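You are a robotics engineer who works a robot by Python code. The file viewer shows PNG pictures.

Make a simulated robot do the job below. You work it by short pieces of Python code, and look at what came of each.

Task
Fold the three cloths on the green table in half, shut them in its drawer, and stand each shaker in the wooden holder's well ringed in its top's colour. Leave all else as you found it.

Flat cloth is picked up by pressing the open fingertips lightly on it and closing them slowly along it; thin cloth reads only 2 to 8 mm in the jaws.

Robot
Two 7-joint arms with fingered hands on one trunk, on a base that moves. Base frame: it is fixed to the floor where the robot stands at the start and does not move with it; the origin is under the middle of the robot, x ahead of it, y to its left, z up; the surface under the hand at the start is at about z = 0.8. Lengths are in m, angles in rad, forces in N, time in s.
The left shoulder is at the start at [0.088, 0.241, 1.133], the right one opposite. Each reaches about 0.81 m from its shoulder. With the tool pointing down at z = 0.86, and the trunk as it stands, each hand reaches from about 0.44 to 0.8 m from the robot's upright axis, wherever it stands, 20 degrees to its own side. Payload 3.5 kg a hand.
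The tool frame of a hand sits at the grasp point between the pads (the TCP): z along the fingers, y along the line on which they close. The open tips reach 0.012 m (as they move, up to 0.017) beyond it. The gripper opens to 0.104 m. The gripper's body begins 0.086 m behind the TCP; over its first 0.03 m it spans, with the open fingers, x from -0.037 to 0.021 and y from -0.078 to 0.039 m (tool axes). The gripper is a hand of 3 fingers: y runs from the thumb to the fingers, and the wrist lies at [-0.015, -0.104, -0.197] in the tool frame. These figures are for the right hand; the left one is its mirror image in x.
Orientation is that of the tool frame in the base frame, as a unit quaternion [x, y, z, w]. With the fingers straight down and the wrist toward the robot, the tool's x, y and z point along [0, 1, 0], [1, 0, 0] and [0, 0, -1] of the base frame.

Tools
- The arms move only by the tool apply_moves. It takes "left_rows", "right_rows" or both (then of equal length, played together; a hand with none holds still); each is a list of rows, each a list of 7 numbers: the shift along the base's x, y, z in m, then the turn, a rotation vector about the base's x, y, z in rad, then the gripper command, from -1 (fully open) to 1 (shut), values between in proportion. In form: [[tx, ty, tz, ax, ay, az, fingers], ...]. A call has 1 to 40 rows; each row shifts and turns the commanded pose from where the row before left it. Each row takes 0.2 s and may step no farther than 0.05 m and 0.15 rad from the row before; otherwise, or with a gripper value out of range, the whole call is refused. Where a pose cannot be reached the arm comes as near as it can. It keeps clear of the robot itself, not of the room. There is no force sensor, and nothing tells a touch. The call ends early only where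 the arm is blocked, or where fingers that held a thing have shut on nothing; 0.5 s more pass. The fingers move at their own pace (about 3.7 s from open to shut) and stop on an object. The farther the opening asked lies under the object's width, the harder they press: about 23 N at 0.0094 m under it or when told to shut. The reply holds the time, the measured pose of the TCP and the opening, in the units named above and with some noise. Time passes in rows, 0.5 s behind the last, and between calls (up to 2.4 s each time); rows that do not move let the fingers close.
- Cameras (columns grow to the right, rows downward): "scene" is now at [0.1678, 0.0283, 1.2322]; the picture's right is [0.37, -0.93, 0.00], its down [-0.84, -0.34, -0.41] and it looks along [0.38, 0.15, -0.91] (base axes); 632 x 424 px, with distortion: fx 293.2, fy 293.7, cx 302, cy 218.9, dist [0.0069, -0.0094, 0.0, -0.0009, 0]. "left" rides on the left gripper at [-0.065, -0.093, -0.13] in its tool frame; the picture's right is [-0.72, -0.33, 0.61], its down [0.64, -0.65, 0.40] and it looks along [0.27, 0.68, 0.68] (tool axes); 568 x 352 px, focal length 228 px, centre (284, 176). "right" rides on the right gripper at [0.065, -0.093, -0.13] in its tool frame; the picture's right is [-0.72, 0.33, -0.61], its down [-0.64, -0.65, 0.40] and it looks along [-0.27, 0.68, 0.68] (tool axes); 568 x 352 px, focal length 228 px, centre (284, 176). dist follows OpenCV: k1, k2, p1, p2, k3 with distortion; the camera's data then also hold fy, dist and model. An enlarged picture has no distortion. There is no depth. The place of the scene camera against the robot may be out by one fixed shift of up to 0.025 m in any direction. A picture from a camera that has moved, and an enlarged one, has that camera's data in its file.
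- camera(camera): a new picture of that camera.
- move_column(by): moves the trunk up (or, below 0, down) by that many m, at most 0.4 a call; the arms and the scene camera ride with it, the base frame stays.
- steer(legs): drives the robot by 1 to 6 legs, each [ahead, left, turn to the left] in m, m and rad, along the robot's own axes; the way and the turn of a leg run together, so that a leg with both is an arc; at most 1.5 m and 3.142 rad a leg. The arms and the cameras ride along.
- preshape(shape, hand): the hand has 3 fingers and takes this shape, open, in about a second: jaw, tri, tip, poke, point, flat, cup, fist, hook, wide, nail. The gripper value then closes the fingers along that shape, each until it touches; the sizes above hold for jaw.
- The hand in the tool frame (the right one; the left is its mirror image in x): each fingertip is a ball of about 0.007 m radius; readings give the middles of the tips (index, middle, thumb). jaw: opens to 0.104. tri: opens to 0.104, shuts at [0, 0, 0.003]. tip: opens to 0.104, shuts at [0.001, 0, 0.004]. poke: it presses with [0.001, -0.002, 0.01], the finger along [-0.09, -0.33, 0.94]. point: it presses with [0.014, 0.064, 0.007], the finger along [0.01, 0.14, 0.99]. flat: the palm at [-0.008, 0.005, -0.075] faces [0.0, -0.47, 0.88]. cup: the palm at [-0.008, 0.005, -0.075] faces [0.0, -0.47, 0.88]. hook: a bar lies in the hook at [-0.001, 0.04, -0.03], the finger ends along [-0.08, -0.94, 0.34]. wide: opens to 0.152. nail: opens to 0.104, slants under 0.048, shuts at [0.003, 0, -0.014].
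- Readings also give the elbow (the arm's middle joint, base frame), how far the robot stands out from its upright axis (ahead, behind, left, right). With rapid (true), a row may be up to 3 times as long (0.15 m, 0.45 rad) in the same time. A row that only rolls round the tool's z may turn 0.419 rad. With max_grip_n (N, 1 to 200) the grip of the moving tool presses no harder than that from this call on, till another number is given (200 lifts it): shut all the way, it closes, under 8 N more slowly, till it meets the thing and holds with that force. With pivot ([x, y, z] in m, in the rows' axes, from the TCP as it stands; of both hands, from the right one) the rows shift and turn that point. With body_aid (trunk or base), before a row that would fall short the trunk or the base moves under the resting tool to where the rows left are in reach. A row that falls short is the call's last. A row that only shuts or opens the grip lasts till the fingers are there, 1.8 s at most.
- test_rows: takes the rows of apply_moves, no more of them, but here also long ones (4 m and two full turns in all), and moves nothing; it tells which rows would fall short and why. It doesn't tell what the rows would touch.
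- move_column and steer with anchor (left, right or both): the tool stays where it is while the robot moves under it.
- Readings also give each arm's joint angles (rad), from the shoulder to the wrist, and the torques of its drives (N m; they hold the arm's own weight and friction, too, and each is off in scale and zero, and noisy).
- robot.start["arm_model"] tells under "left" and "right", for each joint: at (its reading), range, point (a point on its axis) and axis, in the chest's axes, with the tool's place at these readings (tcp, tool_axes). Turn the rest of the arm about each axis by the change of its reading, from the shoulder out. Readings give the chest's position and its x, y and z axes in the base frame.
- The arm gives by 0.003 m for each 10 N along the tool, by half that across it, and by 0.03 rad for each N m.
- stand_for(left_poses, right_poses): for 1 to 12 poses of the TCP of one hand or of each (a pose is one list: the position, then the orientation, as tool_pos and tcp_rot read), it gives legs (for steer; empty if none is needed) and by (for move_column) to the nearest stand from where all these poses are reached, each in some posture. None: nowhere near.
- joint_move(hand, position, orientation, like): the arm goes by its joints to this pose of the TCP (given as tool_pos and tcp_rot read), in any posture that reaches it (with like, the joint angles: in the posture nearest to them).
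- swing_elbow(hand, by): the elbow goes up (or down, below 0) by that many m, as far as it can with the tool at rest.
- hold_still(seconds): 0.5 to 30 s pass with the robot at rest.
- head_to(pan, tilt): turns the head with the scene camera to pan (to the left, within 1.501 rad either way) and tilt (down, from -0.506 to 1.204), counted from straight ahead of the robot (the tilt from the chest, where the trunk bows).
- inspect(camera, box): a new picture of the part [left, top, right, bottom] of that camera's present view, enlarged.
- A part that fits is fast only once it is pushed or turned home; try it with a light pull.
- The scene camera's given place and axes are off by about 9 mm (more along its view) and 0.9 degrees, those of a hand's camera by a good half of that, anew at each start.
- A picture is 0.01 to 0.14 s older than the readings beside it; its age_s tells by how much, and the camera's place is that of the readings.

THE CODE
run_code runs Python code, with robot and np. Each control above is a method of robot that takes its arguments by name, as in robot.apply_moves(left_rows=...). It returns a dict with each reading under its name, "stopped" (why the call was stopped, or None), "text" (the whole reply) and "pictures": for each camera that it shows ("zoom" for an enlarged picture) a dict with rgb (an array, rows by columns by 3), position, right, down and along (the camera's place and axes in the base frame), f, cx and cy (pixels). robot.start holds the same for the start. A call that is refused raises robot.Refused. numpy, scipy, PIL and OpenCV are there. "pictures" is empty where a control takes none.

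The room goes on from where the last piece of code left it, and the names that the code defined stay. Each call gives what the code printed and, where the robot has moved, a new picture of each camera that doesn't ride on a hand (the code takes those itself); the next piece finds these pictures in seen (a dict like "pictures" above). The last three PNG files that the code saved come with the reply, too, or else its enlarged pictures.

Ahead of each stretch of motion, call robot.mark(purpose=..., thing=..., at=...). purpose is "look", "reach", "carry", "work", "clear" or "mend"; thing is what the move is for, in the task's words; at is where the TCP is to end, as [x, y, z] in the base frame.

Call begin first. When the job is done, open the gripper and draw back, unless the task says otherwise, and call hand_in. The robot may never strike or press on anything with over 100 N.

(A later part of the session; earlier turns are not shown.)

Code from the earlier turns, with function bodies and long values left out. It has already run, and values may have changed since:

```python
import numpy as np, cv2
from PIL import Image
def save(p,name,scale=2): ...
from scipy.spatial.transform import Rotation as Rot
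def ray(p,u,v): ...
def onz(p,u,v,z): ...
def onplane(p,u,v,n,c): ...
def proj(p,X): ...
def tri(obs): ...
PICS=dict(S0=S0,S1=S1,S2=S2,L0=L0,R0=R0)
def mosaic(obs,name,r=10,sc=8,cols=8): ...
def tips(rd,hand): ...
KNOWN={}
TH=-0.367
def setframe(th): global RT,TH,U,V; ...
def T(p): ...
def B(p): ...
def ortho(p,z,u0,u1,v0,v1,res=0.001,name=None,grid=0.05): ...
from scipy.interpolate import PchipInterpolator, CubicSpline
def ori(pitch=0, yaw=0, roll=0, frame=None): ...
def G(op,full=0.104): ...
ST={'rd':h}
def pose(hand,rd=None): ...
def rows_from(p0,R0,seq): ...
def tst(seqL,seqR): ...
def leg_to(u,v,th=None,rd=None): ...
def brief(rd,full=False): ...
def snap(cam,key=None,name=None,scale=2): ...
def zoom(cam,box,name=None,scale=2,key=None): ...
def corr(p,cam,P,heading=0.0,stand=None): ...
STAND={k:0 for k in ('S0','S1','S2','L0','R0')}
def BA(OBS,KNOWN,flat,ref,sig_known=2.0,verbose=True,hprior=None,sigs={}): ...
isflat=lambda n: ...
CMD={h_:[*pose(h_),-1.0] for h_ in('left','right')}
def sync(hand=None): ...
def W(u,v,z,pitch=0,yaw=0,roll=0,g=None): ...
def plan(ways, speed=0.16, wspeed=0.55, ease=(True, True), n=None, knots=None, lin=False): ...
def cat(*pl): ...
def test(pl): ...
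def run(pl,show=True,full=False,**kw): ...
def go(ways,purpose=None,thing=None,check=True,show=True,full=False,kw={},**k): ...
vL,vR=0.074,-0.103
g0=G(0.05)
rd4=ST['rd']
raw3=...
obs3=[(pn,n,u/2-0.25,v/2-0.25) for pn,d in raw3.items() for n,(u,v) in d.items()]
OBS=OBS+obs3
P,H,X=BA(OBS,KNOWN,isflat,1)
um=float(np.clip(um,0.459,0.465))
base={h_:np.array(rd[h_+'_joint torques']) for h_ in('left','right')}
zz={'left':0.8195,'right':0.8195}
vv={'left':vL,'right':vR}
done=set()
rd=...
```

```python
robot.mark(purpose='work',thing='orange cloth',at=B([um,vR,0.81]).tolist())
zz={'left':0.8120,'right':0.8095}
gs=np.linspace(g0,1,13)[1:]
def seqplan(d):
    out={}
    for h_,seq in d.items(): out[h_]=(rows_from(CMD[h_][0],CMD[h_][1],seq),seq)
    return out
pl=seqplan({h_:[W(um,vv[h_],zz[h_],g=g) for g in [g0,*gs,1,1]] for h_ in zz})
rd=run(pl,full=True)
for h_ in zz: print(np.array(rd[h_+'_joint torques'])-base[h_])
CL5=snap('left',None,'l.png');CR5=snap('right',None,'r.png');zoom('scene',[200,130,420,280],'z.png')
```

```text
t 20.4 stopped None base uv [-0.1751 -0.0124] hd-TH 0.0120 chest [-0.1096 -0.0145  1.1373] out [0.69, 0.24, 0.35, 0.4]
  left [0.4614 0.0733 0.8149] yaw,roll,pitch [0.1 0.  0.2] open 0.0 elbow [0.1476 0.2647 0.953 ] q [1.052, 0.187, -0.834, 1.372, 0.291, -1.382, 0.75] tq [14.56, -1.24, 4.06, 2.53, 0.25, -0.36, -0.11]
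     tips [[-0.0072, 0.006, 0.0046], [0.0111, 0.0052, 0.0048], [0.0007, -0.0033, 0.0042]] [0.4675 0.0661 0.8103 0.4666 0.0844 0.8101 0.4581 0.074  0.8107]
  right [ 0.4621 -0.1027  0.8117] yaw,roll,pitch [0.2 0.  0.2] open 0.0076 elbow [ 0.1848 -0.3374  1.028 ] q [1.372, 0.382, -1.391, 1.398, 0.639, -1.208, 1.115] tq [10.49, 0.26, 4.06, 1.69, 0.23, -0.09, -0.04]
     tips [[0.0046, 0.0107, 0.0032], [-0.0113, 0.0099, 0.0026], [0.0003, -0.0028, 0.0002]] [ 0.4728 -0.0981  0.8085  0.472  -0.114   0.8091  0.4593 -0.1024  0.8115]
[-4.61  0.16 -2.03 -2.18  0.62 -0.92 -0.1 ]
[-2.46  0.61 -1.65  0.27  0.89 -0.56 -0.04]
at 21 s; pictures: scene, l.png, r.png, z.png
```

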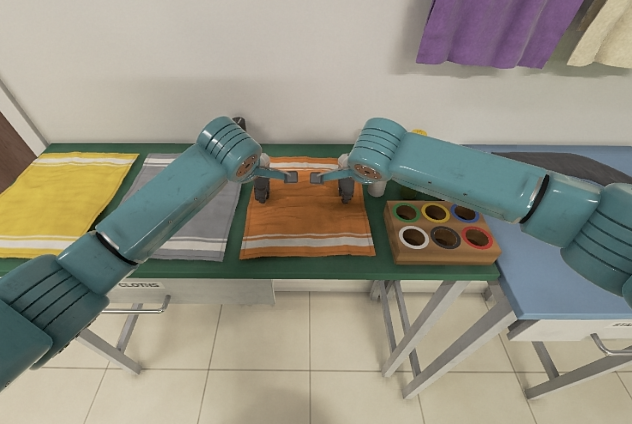

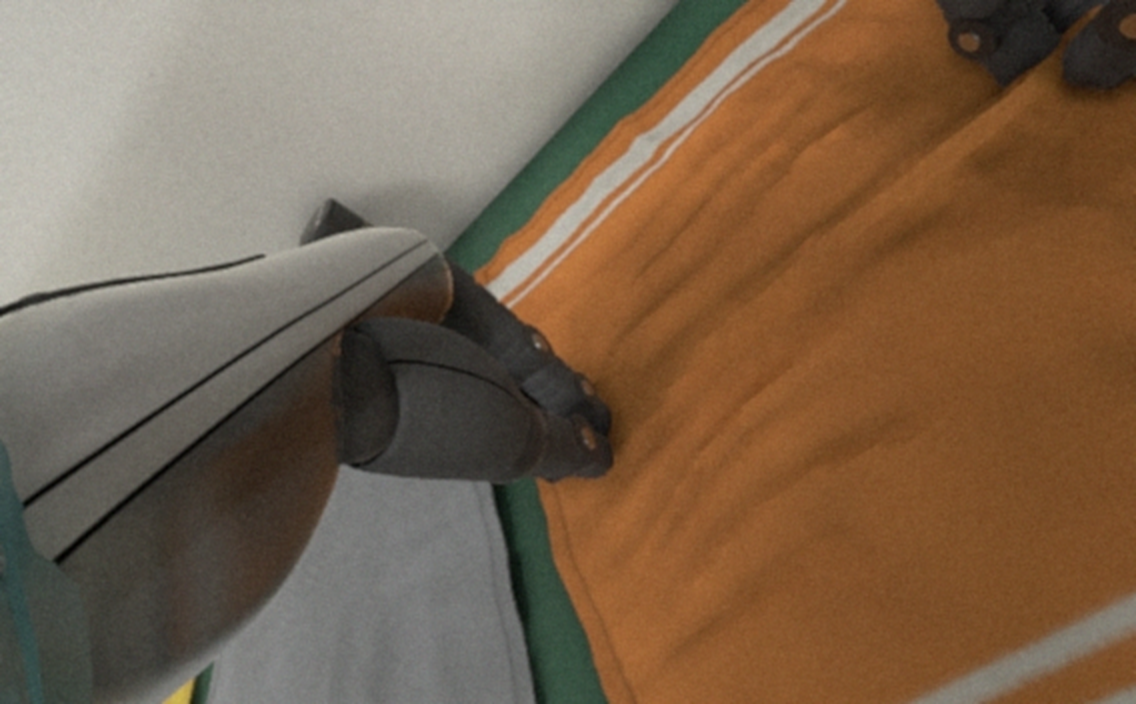

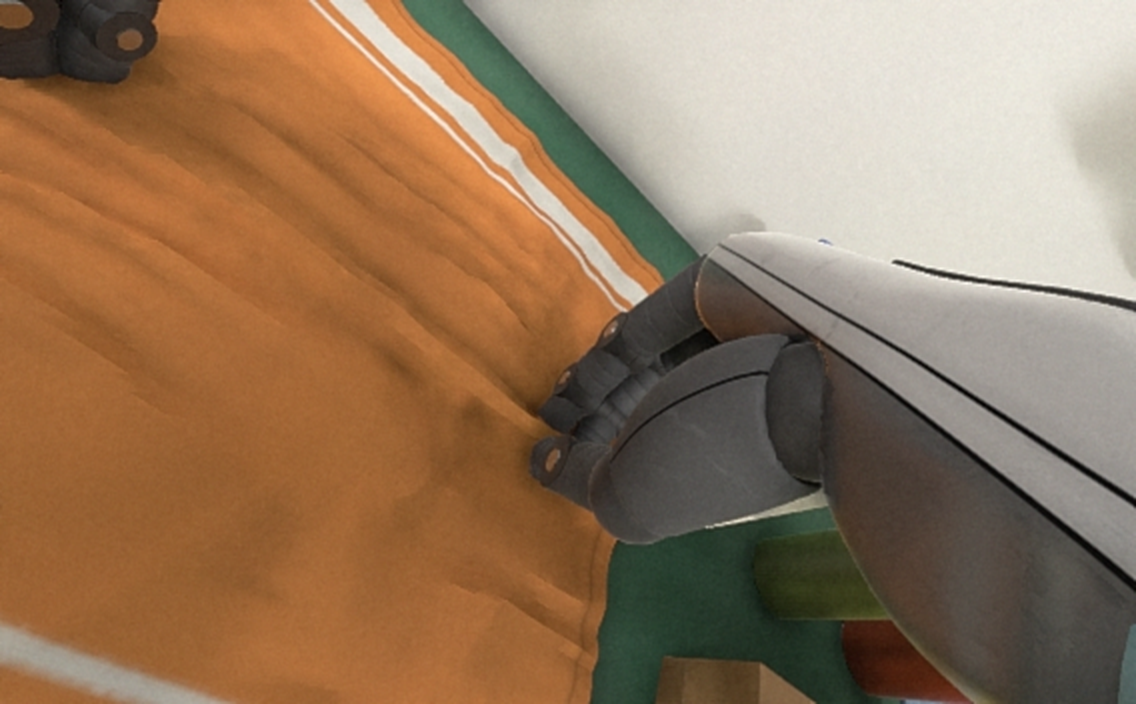

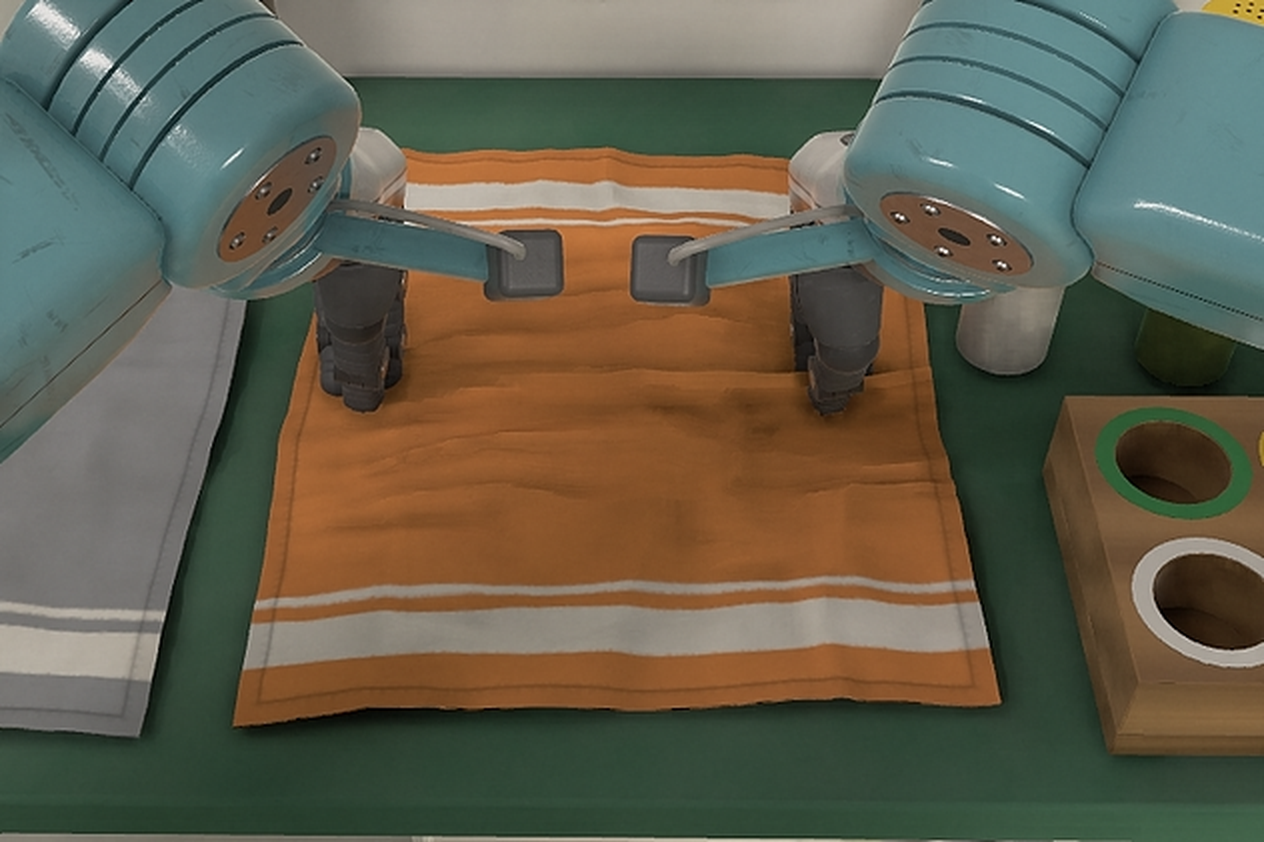

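```python
zoom('right',[0,0,130,80],'z1.png',2);zoom('left',[250,170,370,270],'z2.png',2)
C5=snap('scene')
A=ortho(corr(PICS['S3'],'scene',P,TH),0.806,0.25,0.7,-0.2,0.2,res=0.0007,grid=0.02);Bm=ortho(C5,0.806,0.25,0.7,-0.2,0.2,res=0.0007,grid=0.02)
o=Image.new('RGB',(A.width*2,A.height));o.paste(A,(0,0));o.paste(Bm,(A.width,0));o.save('o.png')
```

```text
at 21 s; pictures: z1.png, z2.png, o.png
```

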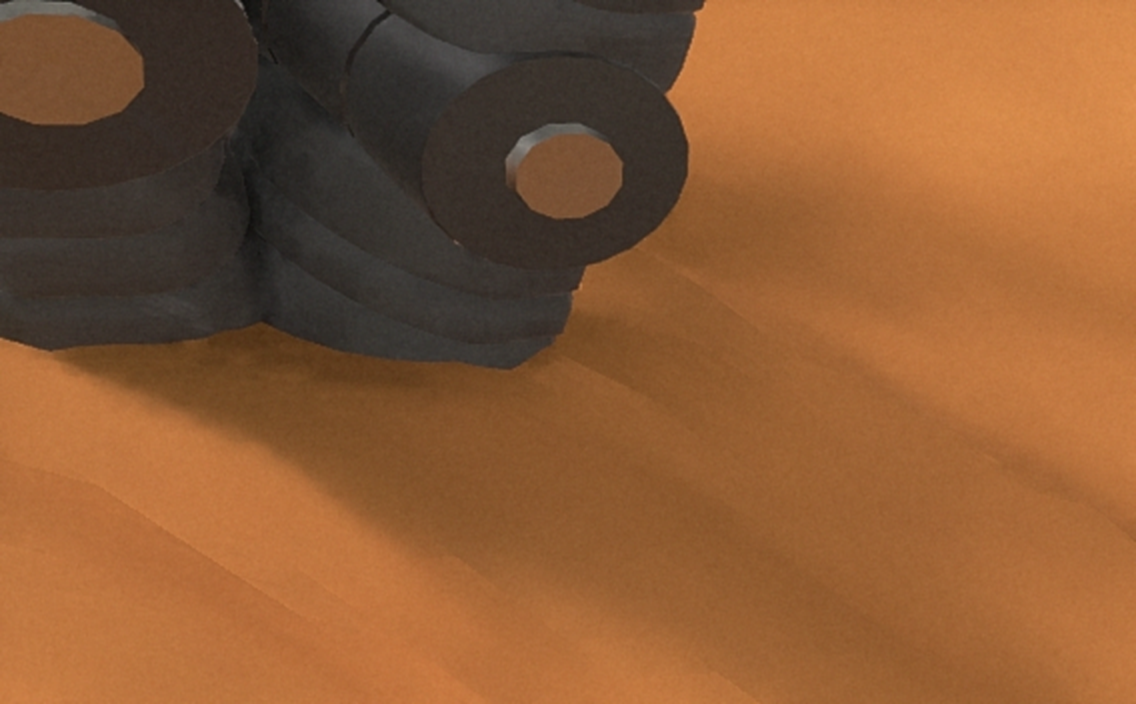

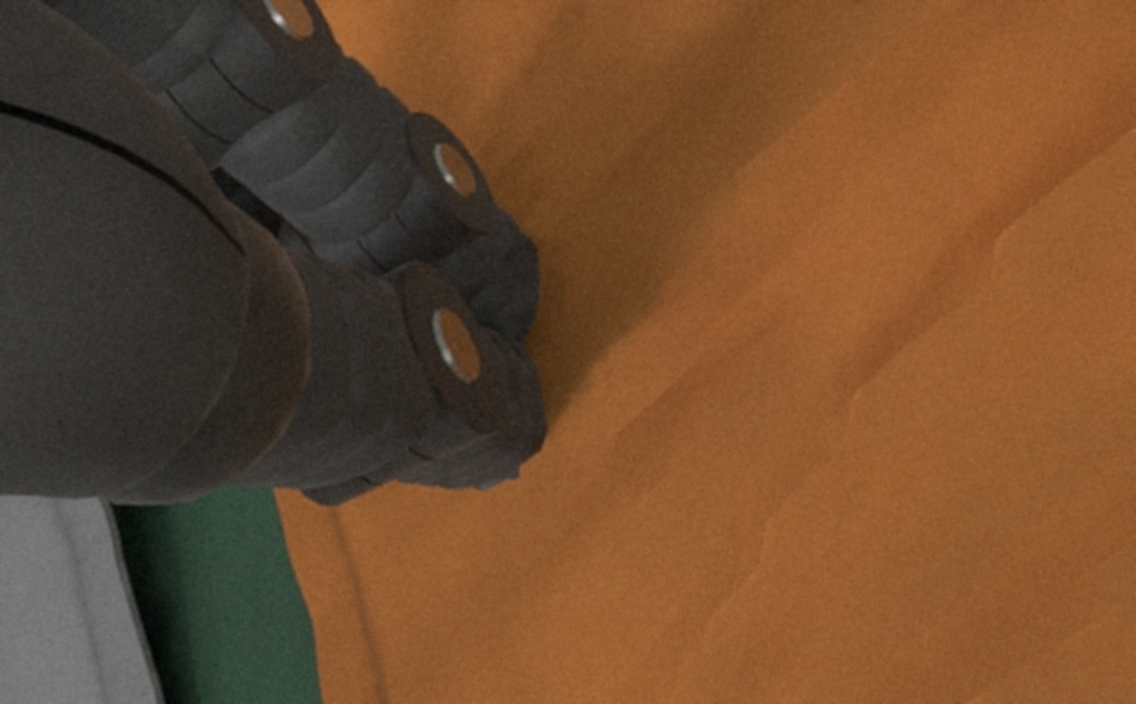

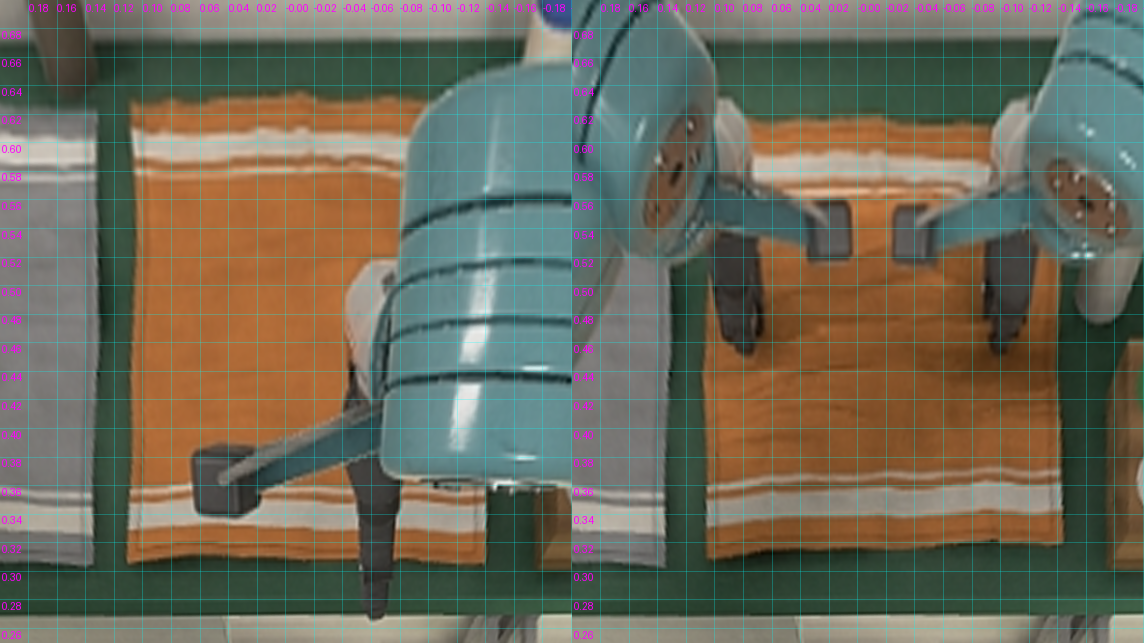

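```python
P,H,X=BA(OBS,KNOWN,isflat,1,hprior=(0.805,0.001))
for n in X:print(n,T(X[n]))
C5=snap('scene')
A=ortho(corr(PICS['S3'],'scene',P,TH),H,0.25,0.7,-0.2,0.2,res=0.0007,grid=0.02);Bm=ortho(C5,H,0.25,0.7,-0.2,0.2,res=0.0007,grid=0.02)
o=Image.new('RGB',(A.width*2,A.height));o.paste(A,(0,0));o.paste(Bm,(A.width,0));o.save('o.png')
CL5=snap('left');CR5=snap('right')
A=ortho(CL5,H,0.25,0.7,-0.2,0.2,res=0.0007,grid=0.02);Bm=ortho(CR5,H,0.25,0.7,-0.2,0.2,res=0.0007,grid=0.02)
o=Image.new('RGB',(A.width*2,A.height));o.paste(A,(0,0));o.paste(Bm,(A.width,0));o.save('o2.png')
```

```text
cost 33.997037402785196 h 0.8056085727929961 +- 0.001004019228461942
scene [ 0.007  -0.0015 -0.0001  0.0019  0.0044  0.0023]
left [-0.0058 -0.0081 -0.0107 -0.0014  0.0006  0.0023]
right [-0.0022  0.0009  0.0083  0.0013 -0.0025  0.0076]
shift [-0.0098  0.0015 -0.0035]
{0: array([-0.0013,  0.0022,  0.0008]), 1: array([0., 0., 0.])}
gFL [0.6231 0.3806 0.8073]
gFR [0.6245 0.1287 0.805 ]
gNL [0.3056 0.3828 0.8036]
gNR [0.3046 0.1322 0.8062]
oFL [0.6253 0.1064 0.806 ]
oFR [ 0.6252 -0.1446  0.8045]
oNL [0.3057 0.1082 0.8073]
oNR [ 0.3052 -0.1409  0.8058]
tFL [0.6743 0.6636 0.8015]
yFL [0.622  0.6563 0.8057]
yFR [0.6207 0.4041 0.8073]
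yNL [0.3055 0.6588 0.8049]
yNR [0.304  0.4073 0.8061]
at 21 s; pictures: o.png, o2.png
```

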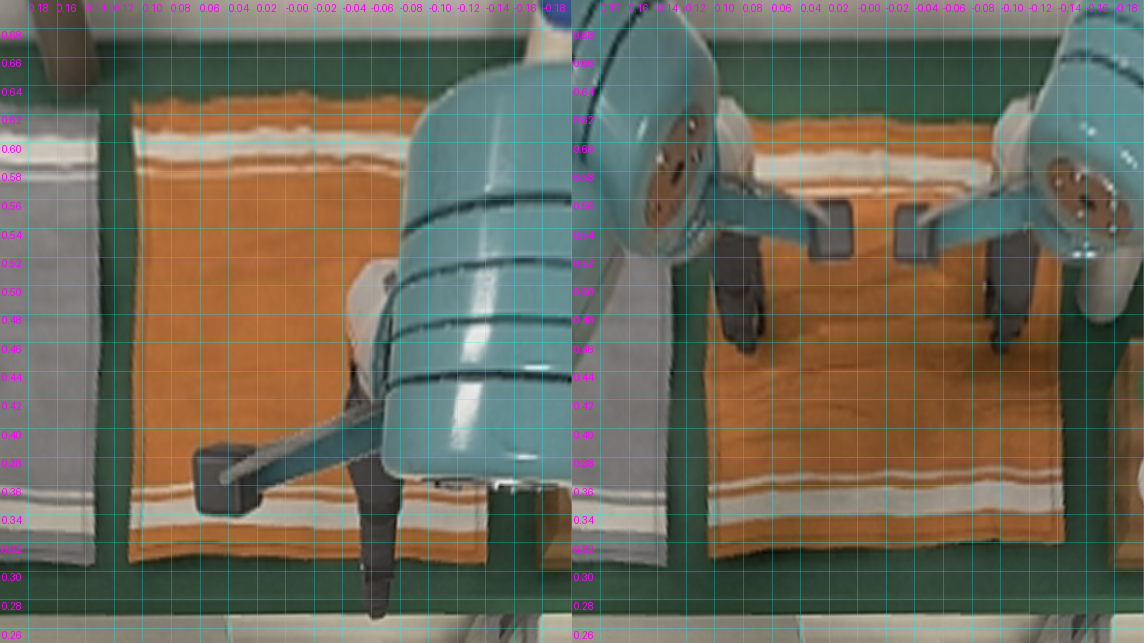

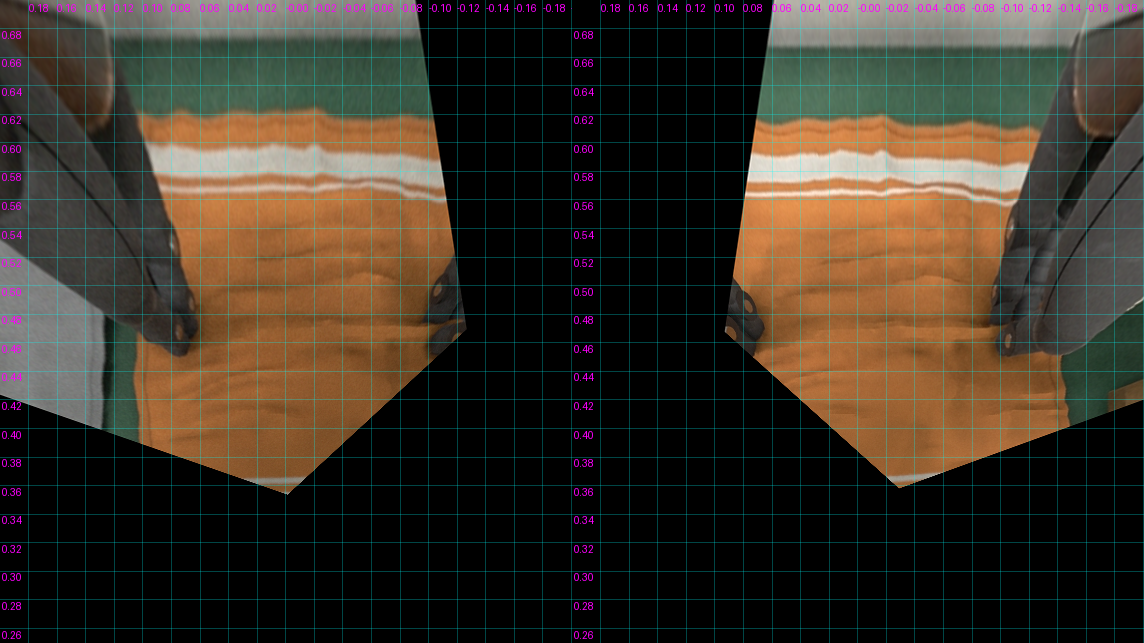

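```python
g1=G(0.075)
robot.mark(purpose='mend',thing='orange cloth',at=B([0.464,0.072,0.826]).tolist())
seq=[W(0.461,vL,0.818,g=1),W(0.462,0.073,0.824,g=g1),W(0.464,0.072,0.826,0.5,g=g1)]+[W(0.464,0.072,0.826,0.5,g=g1)]*7
rd=run(seqplan({'left':seq}),full=True)
CL5=snap('left',None,'l.png')
```

```text
t 23.3 stopped None base uv [-0.1751 -0.0123] hd-TH 0.0120 chest [-0.1095 -0.0143  1.1372] out [0.72, 0.24, 0.35, 0.4]
  left [0.4644 0.0719 0.8256] yaw,roll,pitch [0.2 0.2 0.4] open 0.0734 elbow [0.1515 0.2629 0.957 ] q [1.072, 0.18, -0.827, 1.372, 0.297, -1.401, 0.745] tq [19.76, -1.74, 5.94, 4.3, -0.36, 0.71, -0.01]
     tips [[-0.0062, 0.0452, 0.0032], [0.011, 0.0451, 0.004], [0.0, -0.0449, 0.0031]] [0.5097 0.0658 0.8227 0.5095 0.083  0.8219 0.4196 0.0718 0.8222]
  right [ 0.4621 -0.1027  0.8117] yaw,roll,pitch [0.2 0.  0.2] open 0.0076 elbow [ 0.1848 -0.3374  1.028 ] q [1.372, 0.384, -1.391, 1.4, 0.639, -1.21, 1.115] tq [10.62, -0.31, 4.06, 1.5, 0.22, -0.05, 0.01]
     tips [[0.0046, 0.0107, 0.0032], [-0.0113, 0.0099, 0.0026], [0.0003, -0.0028, 0.0002]] [ 0.4728 -0.0981  0.8085  0.472  -0.114   0.8091  0.4593 -0.1024  0.8115]
at 23 s; pictures: scene, l.png
```

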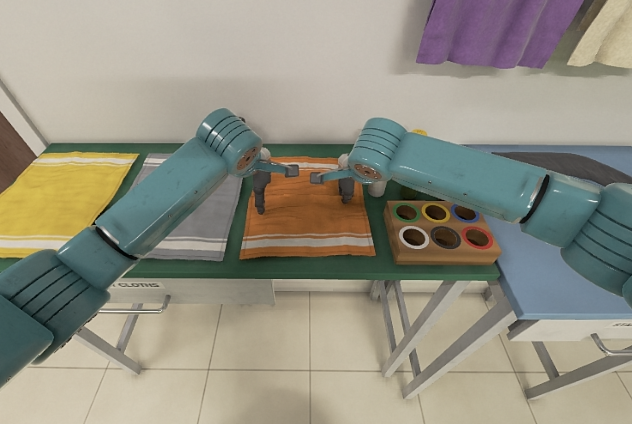

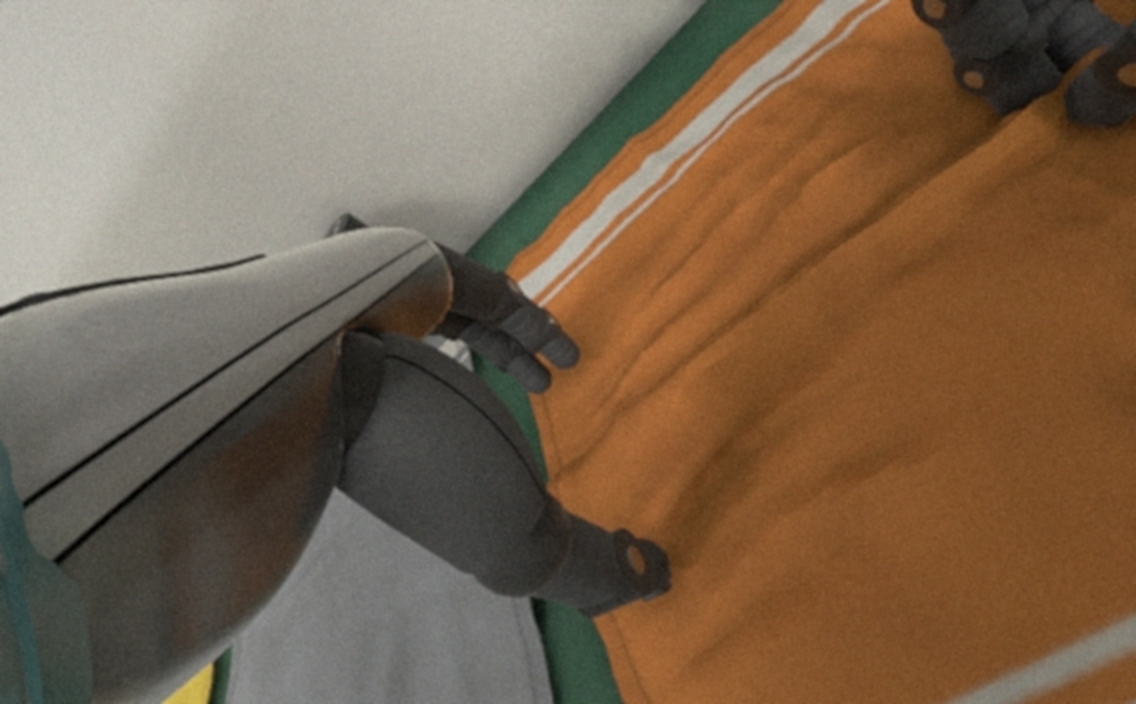

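```python
baseL=np.array(rd['left_joint torques'])
robot.mark(purpose='mend',thing='orange cloth',at=B([0.464,0.072,0.812]).tolist())
zc=0.8115
seq=[W(0.464,0.072,z,0.5,g=g1) for z in(0.820,0.815,zc,zc)]+[W(0.464,0.072,zc,0.5,g=g) for g in list(np.linspace(g1,1,19)[1:])+[1,1]]
rd=run(seqplan({'left':seq}),full=True);print(np.array(rd['left_joint torques'])-baseL)
CL5=snap('left',None,'l.png');zoom('scene',[200,130,420,280],'z.png');zoom('right',[0,0,160,100],'z1.png',1)
```

```text
t 29.8 stopped None base uv [-0.1751 -0.0123] hd-TH 0.0120 chest [-0.1098 -0.0142  1.1372] out [0.69, 0.24, 0.35, 0.4]
  left [0.4643 0.0724 0.8131] yaw,roll,pitch [ 0.2 -0.1  0.5] open 0.0062 elbow [0.1474 0.2624 0.952 ] q [1.052, 0.18, -0.833, 1.354, 0.283, -1.368, 0.749] tq [15.78, -1.13, 4.41, 3.82, 0.2, 0.15, -0.02]
     tips [[-0.0079, 0.0084, 0.0036], [0.011, 0.0059, 0.0026], [-0.0021, -0.002, 0.0]] [0.4727 0.0645 0.8096 0.4701 0.0834 0.8105 0.4623 0.0703 0.8131]
  right [ 0.462  -0.1027  0.8117] yaw,roll,pitch [0.2 0.  0.2] open 0.0076 elbow [ 0.1848 -0.3374  1.028 ] q [1.372, 0.384, -1.391, 1.398, 0.639, -1.208, 1.115] tq [10.62, -0.29, 3.97, 1.47, 0.22, 0.0, -0.01]
     tips [[0.0046, 0.0107, 0.0032], [-0.0113, 0.0099, 0.0026], [0.0003, -0.0028, 0.0002]] [ 0.4726 -0.098   0.8085  0.4719 -0.1139  0.8091  0.4592 -0.1024  0.8115]
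[-3.98  0.61 -1.53 -0.48  0.56 -0.56 -0.01]
at 30 s; pictures: scene, l.png, z.png, z1.png
```

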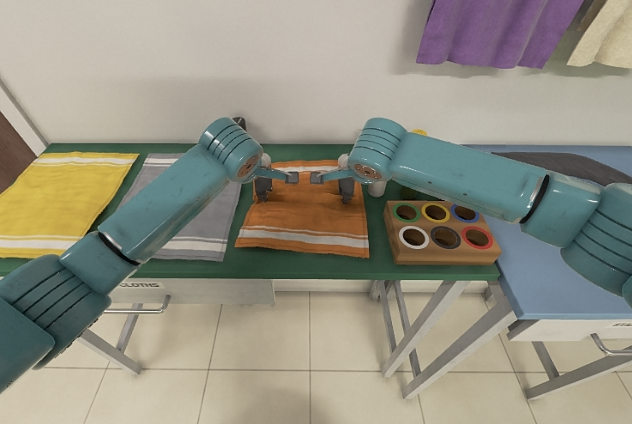

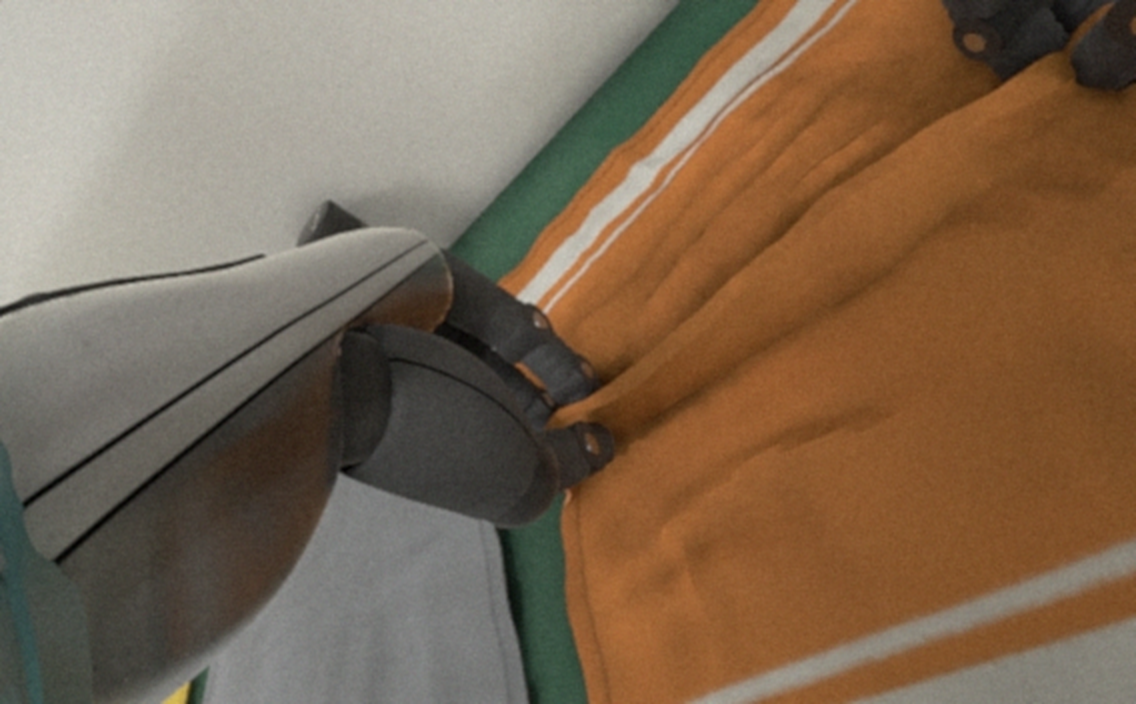

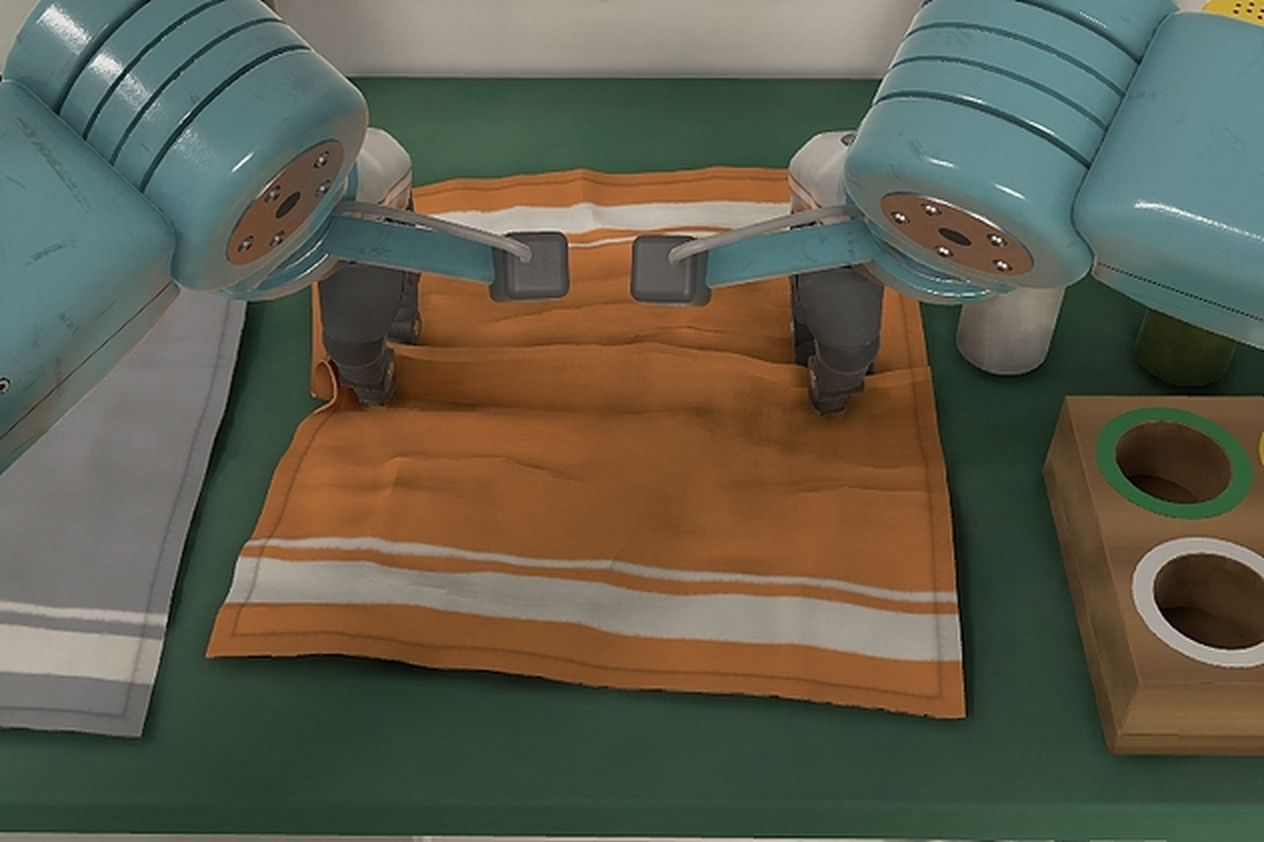

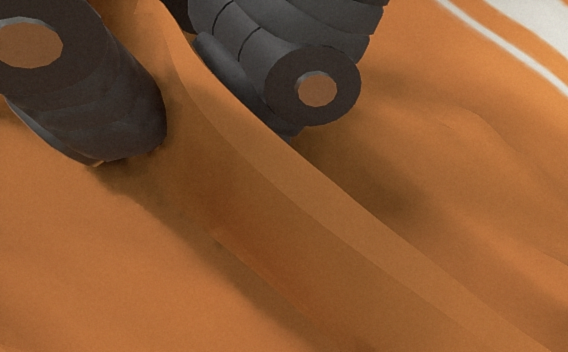

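```python
rd=go(dict(left=[W(0.466,0.074,0.87,0),W(0.485,0.076,0.962,3)],right=[W(0.463,-0.101,0.88,0),W(0.485,-0.099,0.978,3)]),'work','orange cloth',speed=0.10,full=True)
CL5=snap('left',None,'l.png');CR5=snap('right',None,'r.png');zoom('scene',[200,70,420,280],'z.png')
```

```text
TEST 11 rows: every row is in reach
t 32.5 stopped None base uv [-0.1751 -0.0123] hd-TH 0.0120 chest [-0.1093 -0.0144  1.1373] out [0.71, 0.24, 0.34, 0.39]
  left [0.4854 0.0761 0.9617] yaw,roll,pitch [ 0.2 -0.1  2.9] open 0.0031 elbow [0.1872 0.2562 1.022 ] q [1.314, 0.154, -0.747, 1.382, 0.4, -1.604, 0.677] tq [20.78, -1.17, 6.11, 3.46, -0.39, 0.55, -0.06]
     tips [[-0.0021, 0.0093, 0.0044], [0.0103, 0.0053, 0.0022], [0.0001, -0.0021, 0.0012]] [0.4949 0.074  0.9578 0.4908 0.0864 0.9598 0.4834 0.0762 0.9604]
  right [ 0.4859 -0.0991  0.9781] yaw,roll,pitch [0.2 0.1 2.9] open 0.007 elbow [ 0.2058 -0.3305  1.106 ] q [1.635, 0.356, -1.25, 1.4, 0.824, -1.431, 0.979] tq [13.97, -0.25, 5.75, 0.84, -0.59, 0.38, 0.01]
     tips [[0.0046, 0.0107, 0.0032], [-0.0109, 0.0077, 0.0026], [0.0003, -0.0028, 0.0002]] [ 0.4967 -0.0945  0.9754  0.4937 -0.11    0.9759  0.4831 -0.0988  0.9778]
at 34 s; pictures: scene, l.png, r.png, z.png
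```

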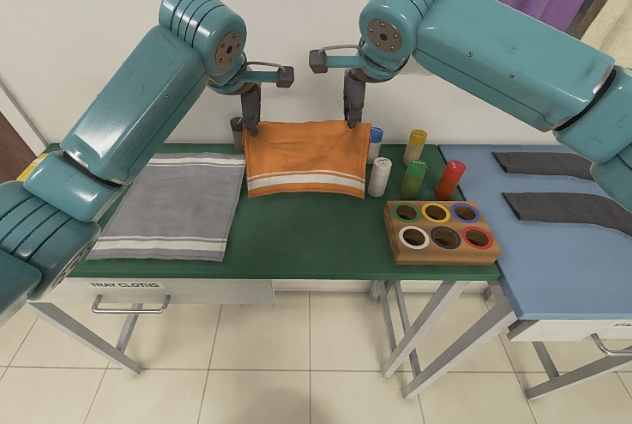

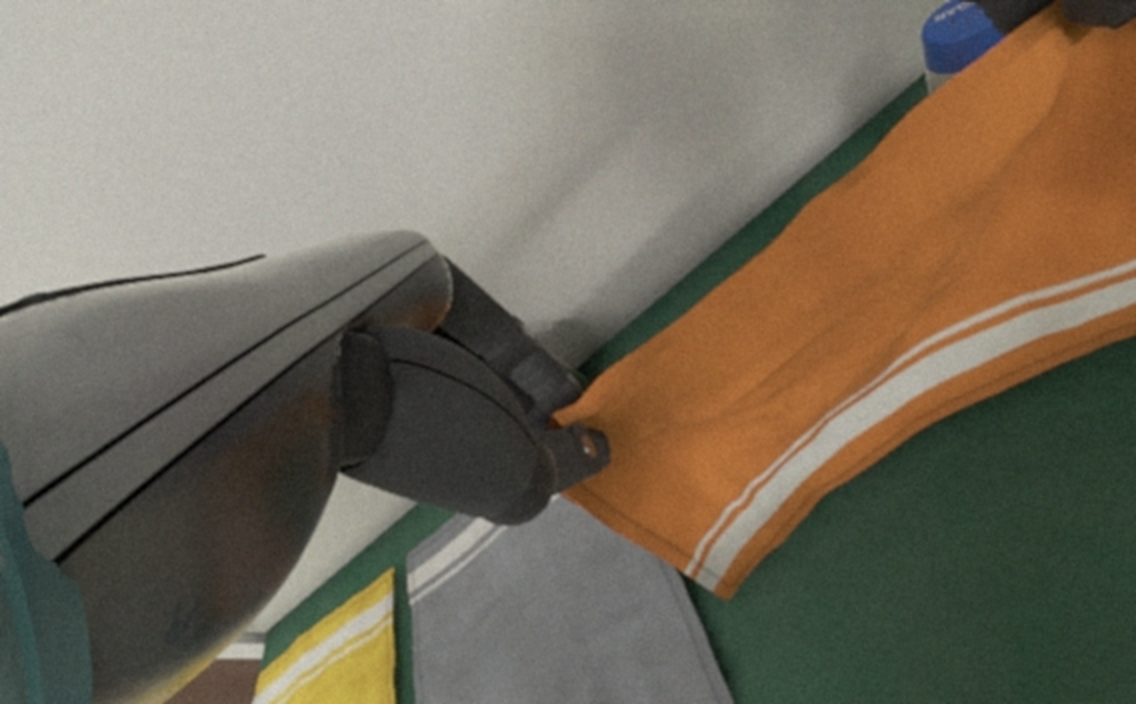

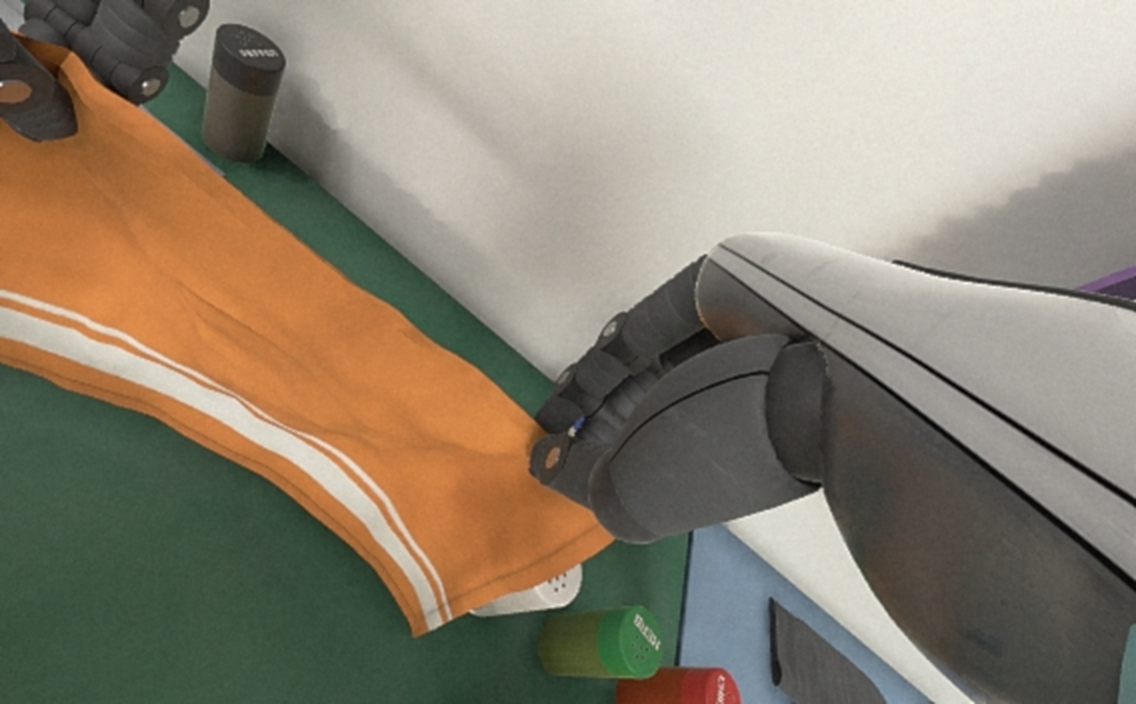

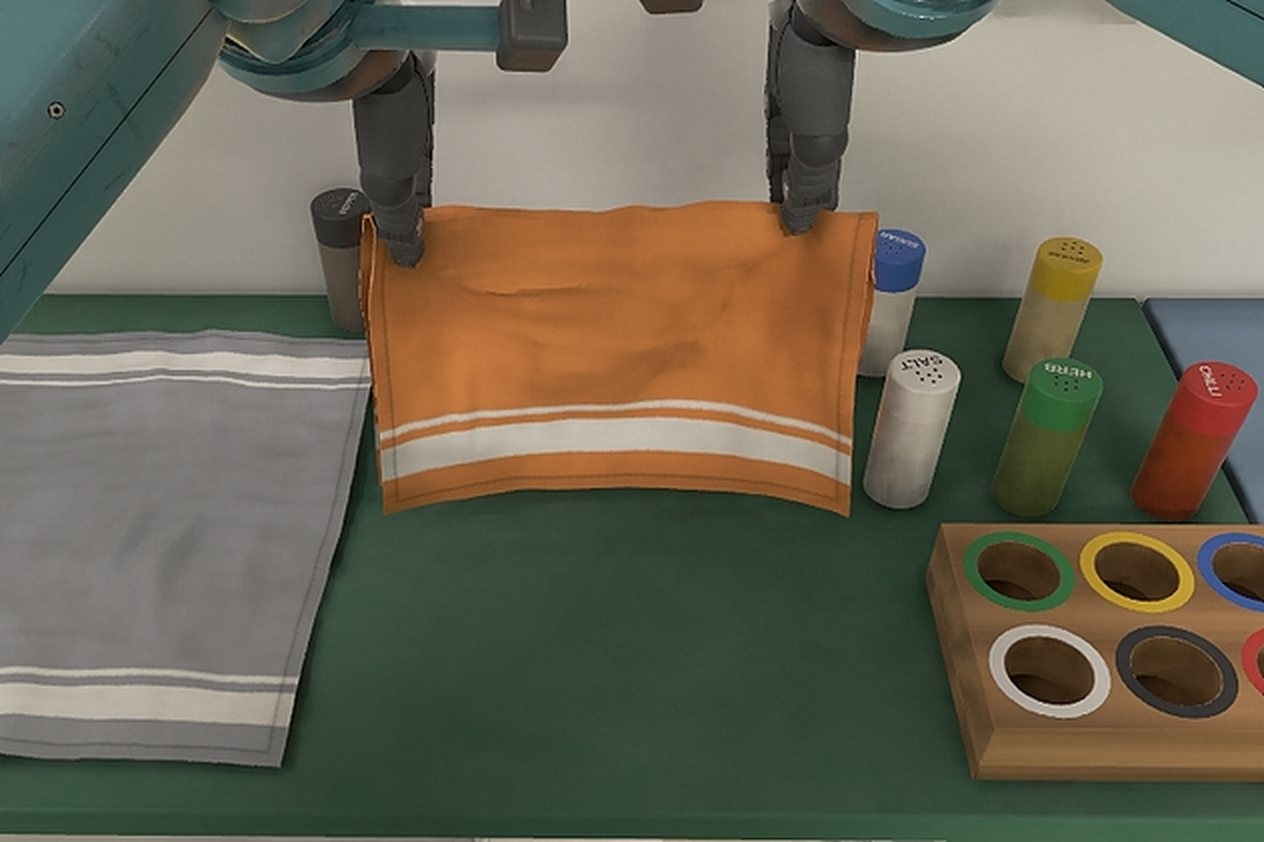

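```python
STAND.update(Sz5=1,R5=1,S5=1)
CZ5=zoom('scene',[355,115,515,275],'z1.png',2,key='Sz5');CR5=snap('right','R5');C5=snap('scene','S5')
path=[(0.532,0.976,3),(0.49,0.944,10),(0.43,0.895,21),(0.375,0.848,31),(0.340,0.823,35)]
offL=[(0,-0.016),(0.006,-0.014),(0.011,-0.009),(0.015,-0.003),(0.016,0)]
rd=go(dict(left=[W(u+a,0.077,z+b,p) for (u,z,p),(a,b) in zip(path,offL)],right=[W(u,-0.099,z,p) for u,z,p in path]),'work','orange cloth',speed=0.11,full=True)
CL5=snap('left',None,'l.png');zoom('scene',[200,130,420,300],'z.png')
```

```text
TEST 16 rows: every row is in reach
t 38.1 stopped None base uv [-0.1751 -0.0123] hd-TH 0.0120 chest [-0.1092 -0.0143  1.1371] out [0.56, 0.24, 0.42, 0.44]
  left [0.3565 0.077  0.8226] yaw,roll,pitch [ 0.  -0.1 34.8] open 0.0006 elbow [0.0338 0.3391 0.882 ] q [0.609, 0.459, -1.056, 2.044, -0.541, -1.272, 1.204] tq [10.29, -0.2, 5.5, 5.0, -0.82, 0.38, 0.03]
     tips [[-0.0102, 0.0088, 0.0036], [0.011, 0.003, 0.0016], [-0.0043, -0.0029, 0.0011]] [0.3658 0.0668 0.8247 0.3599 0.088  0.823  0.3547 0.0727 0.8201]
  right [ 0.3409 -0.0987  0.8225] yaw,roll,pitch [-0.   0.3 34.7] open 0.0028 elbow [ 0.13   -0.3903  0.97  ] q [1.124, 0.567, -1.677, 2.096, -0.374, -1.573, 1.677] tq [8.8, 0.22, 5.03, 2.77, -1.07, -0.07, 0.03]
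     tips [[0.0075, 0.0093, 0.0035], [-0.0101, 0.0059, 0.0022], [-0.0002, -0.001, 0.0007]] [ 0.3505 -0.0912  0.8249  0.347  -0.1088  0.824   0.3404 -0.0989  0.8214]
at 39 s; pictures: scene, z1.png, l.png, z.png
```

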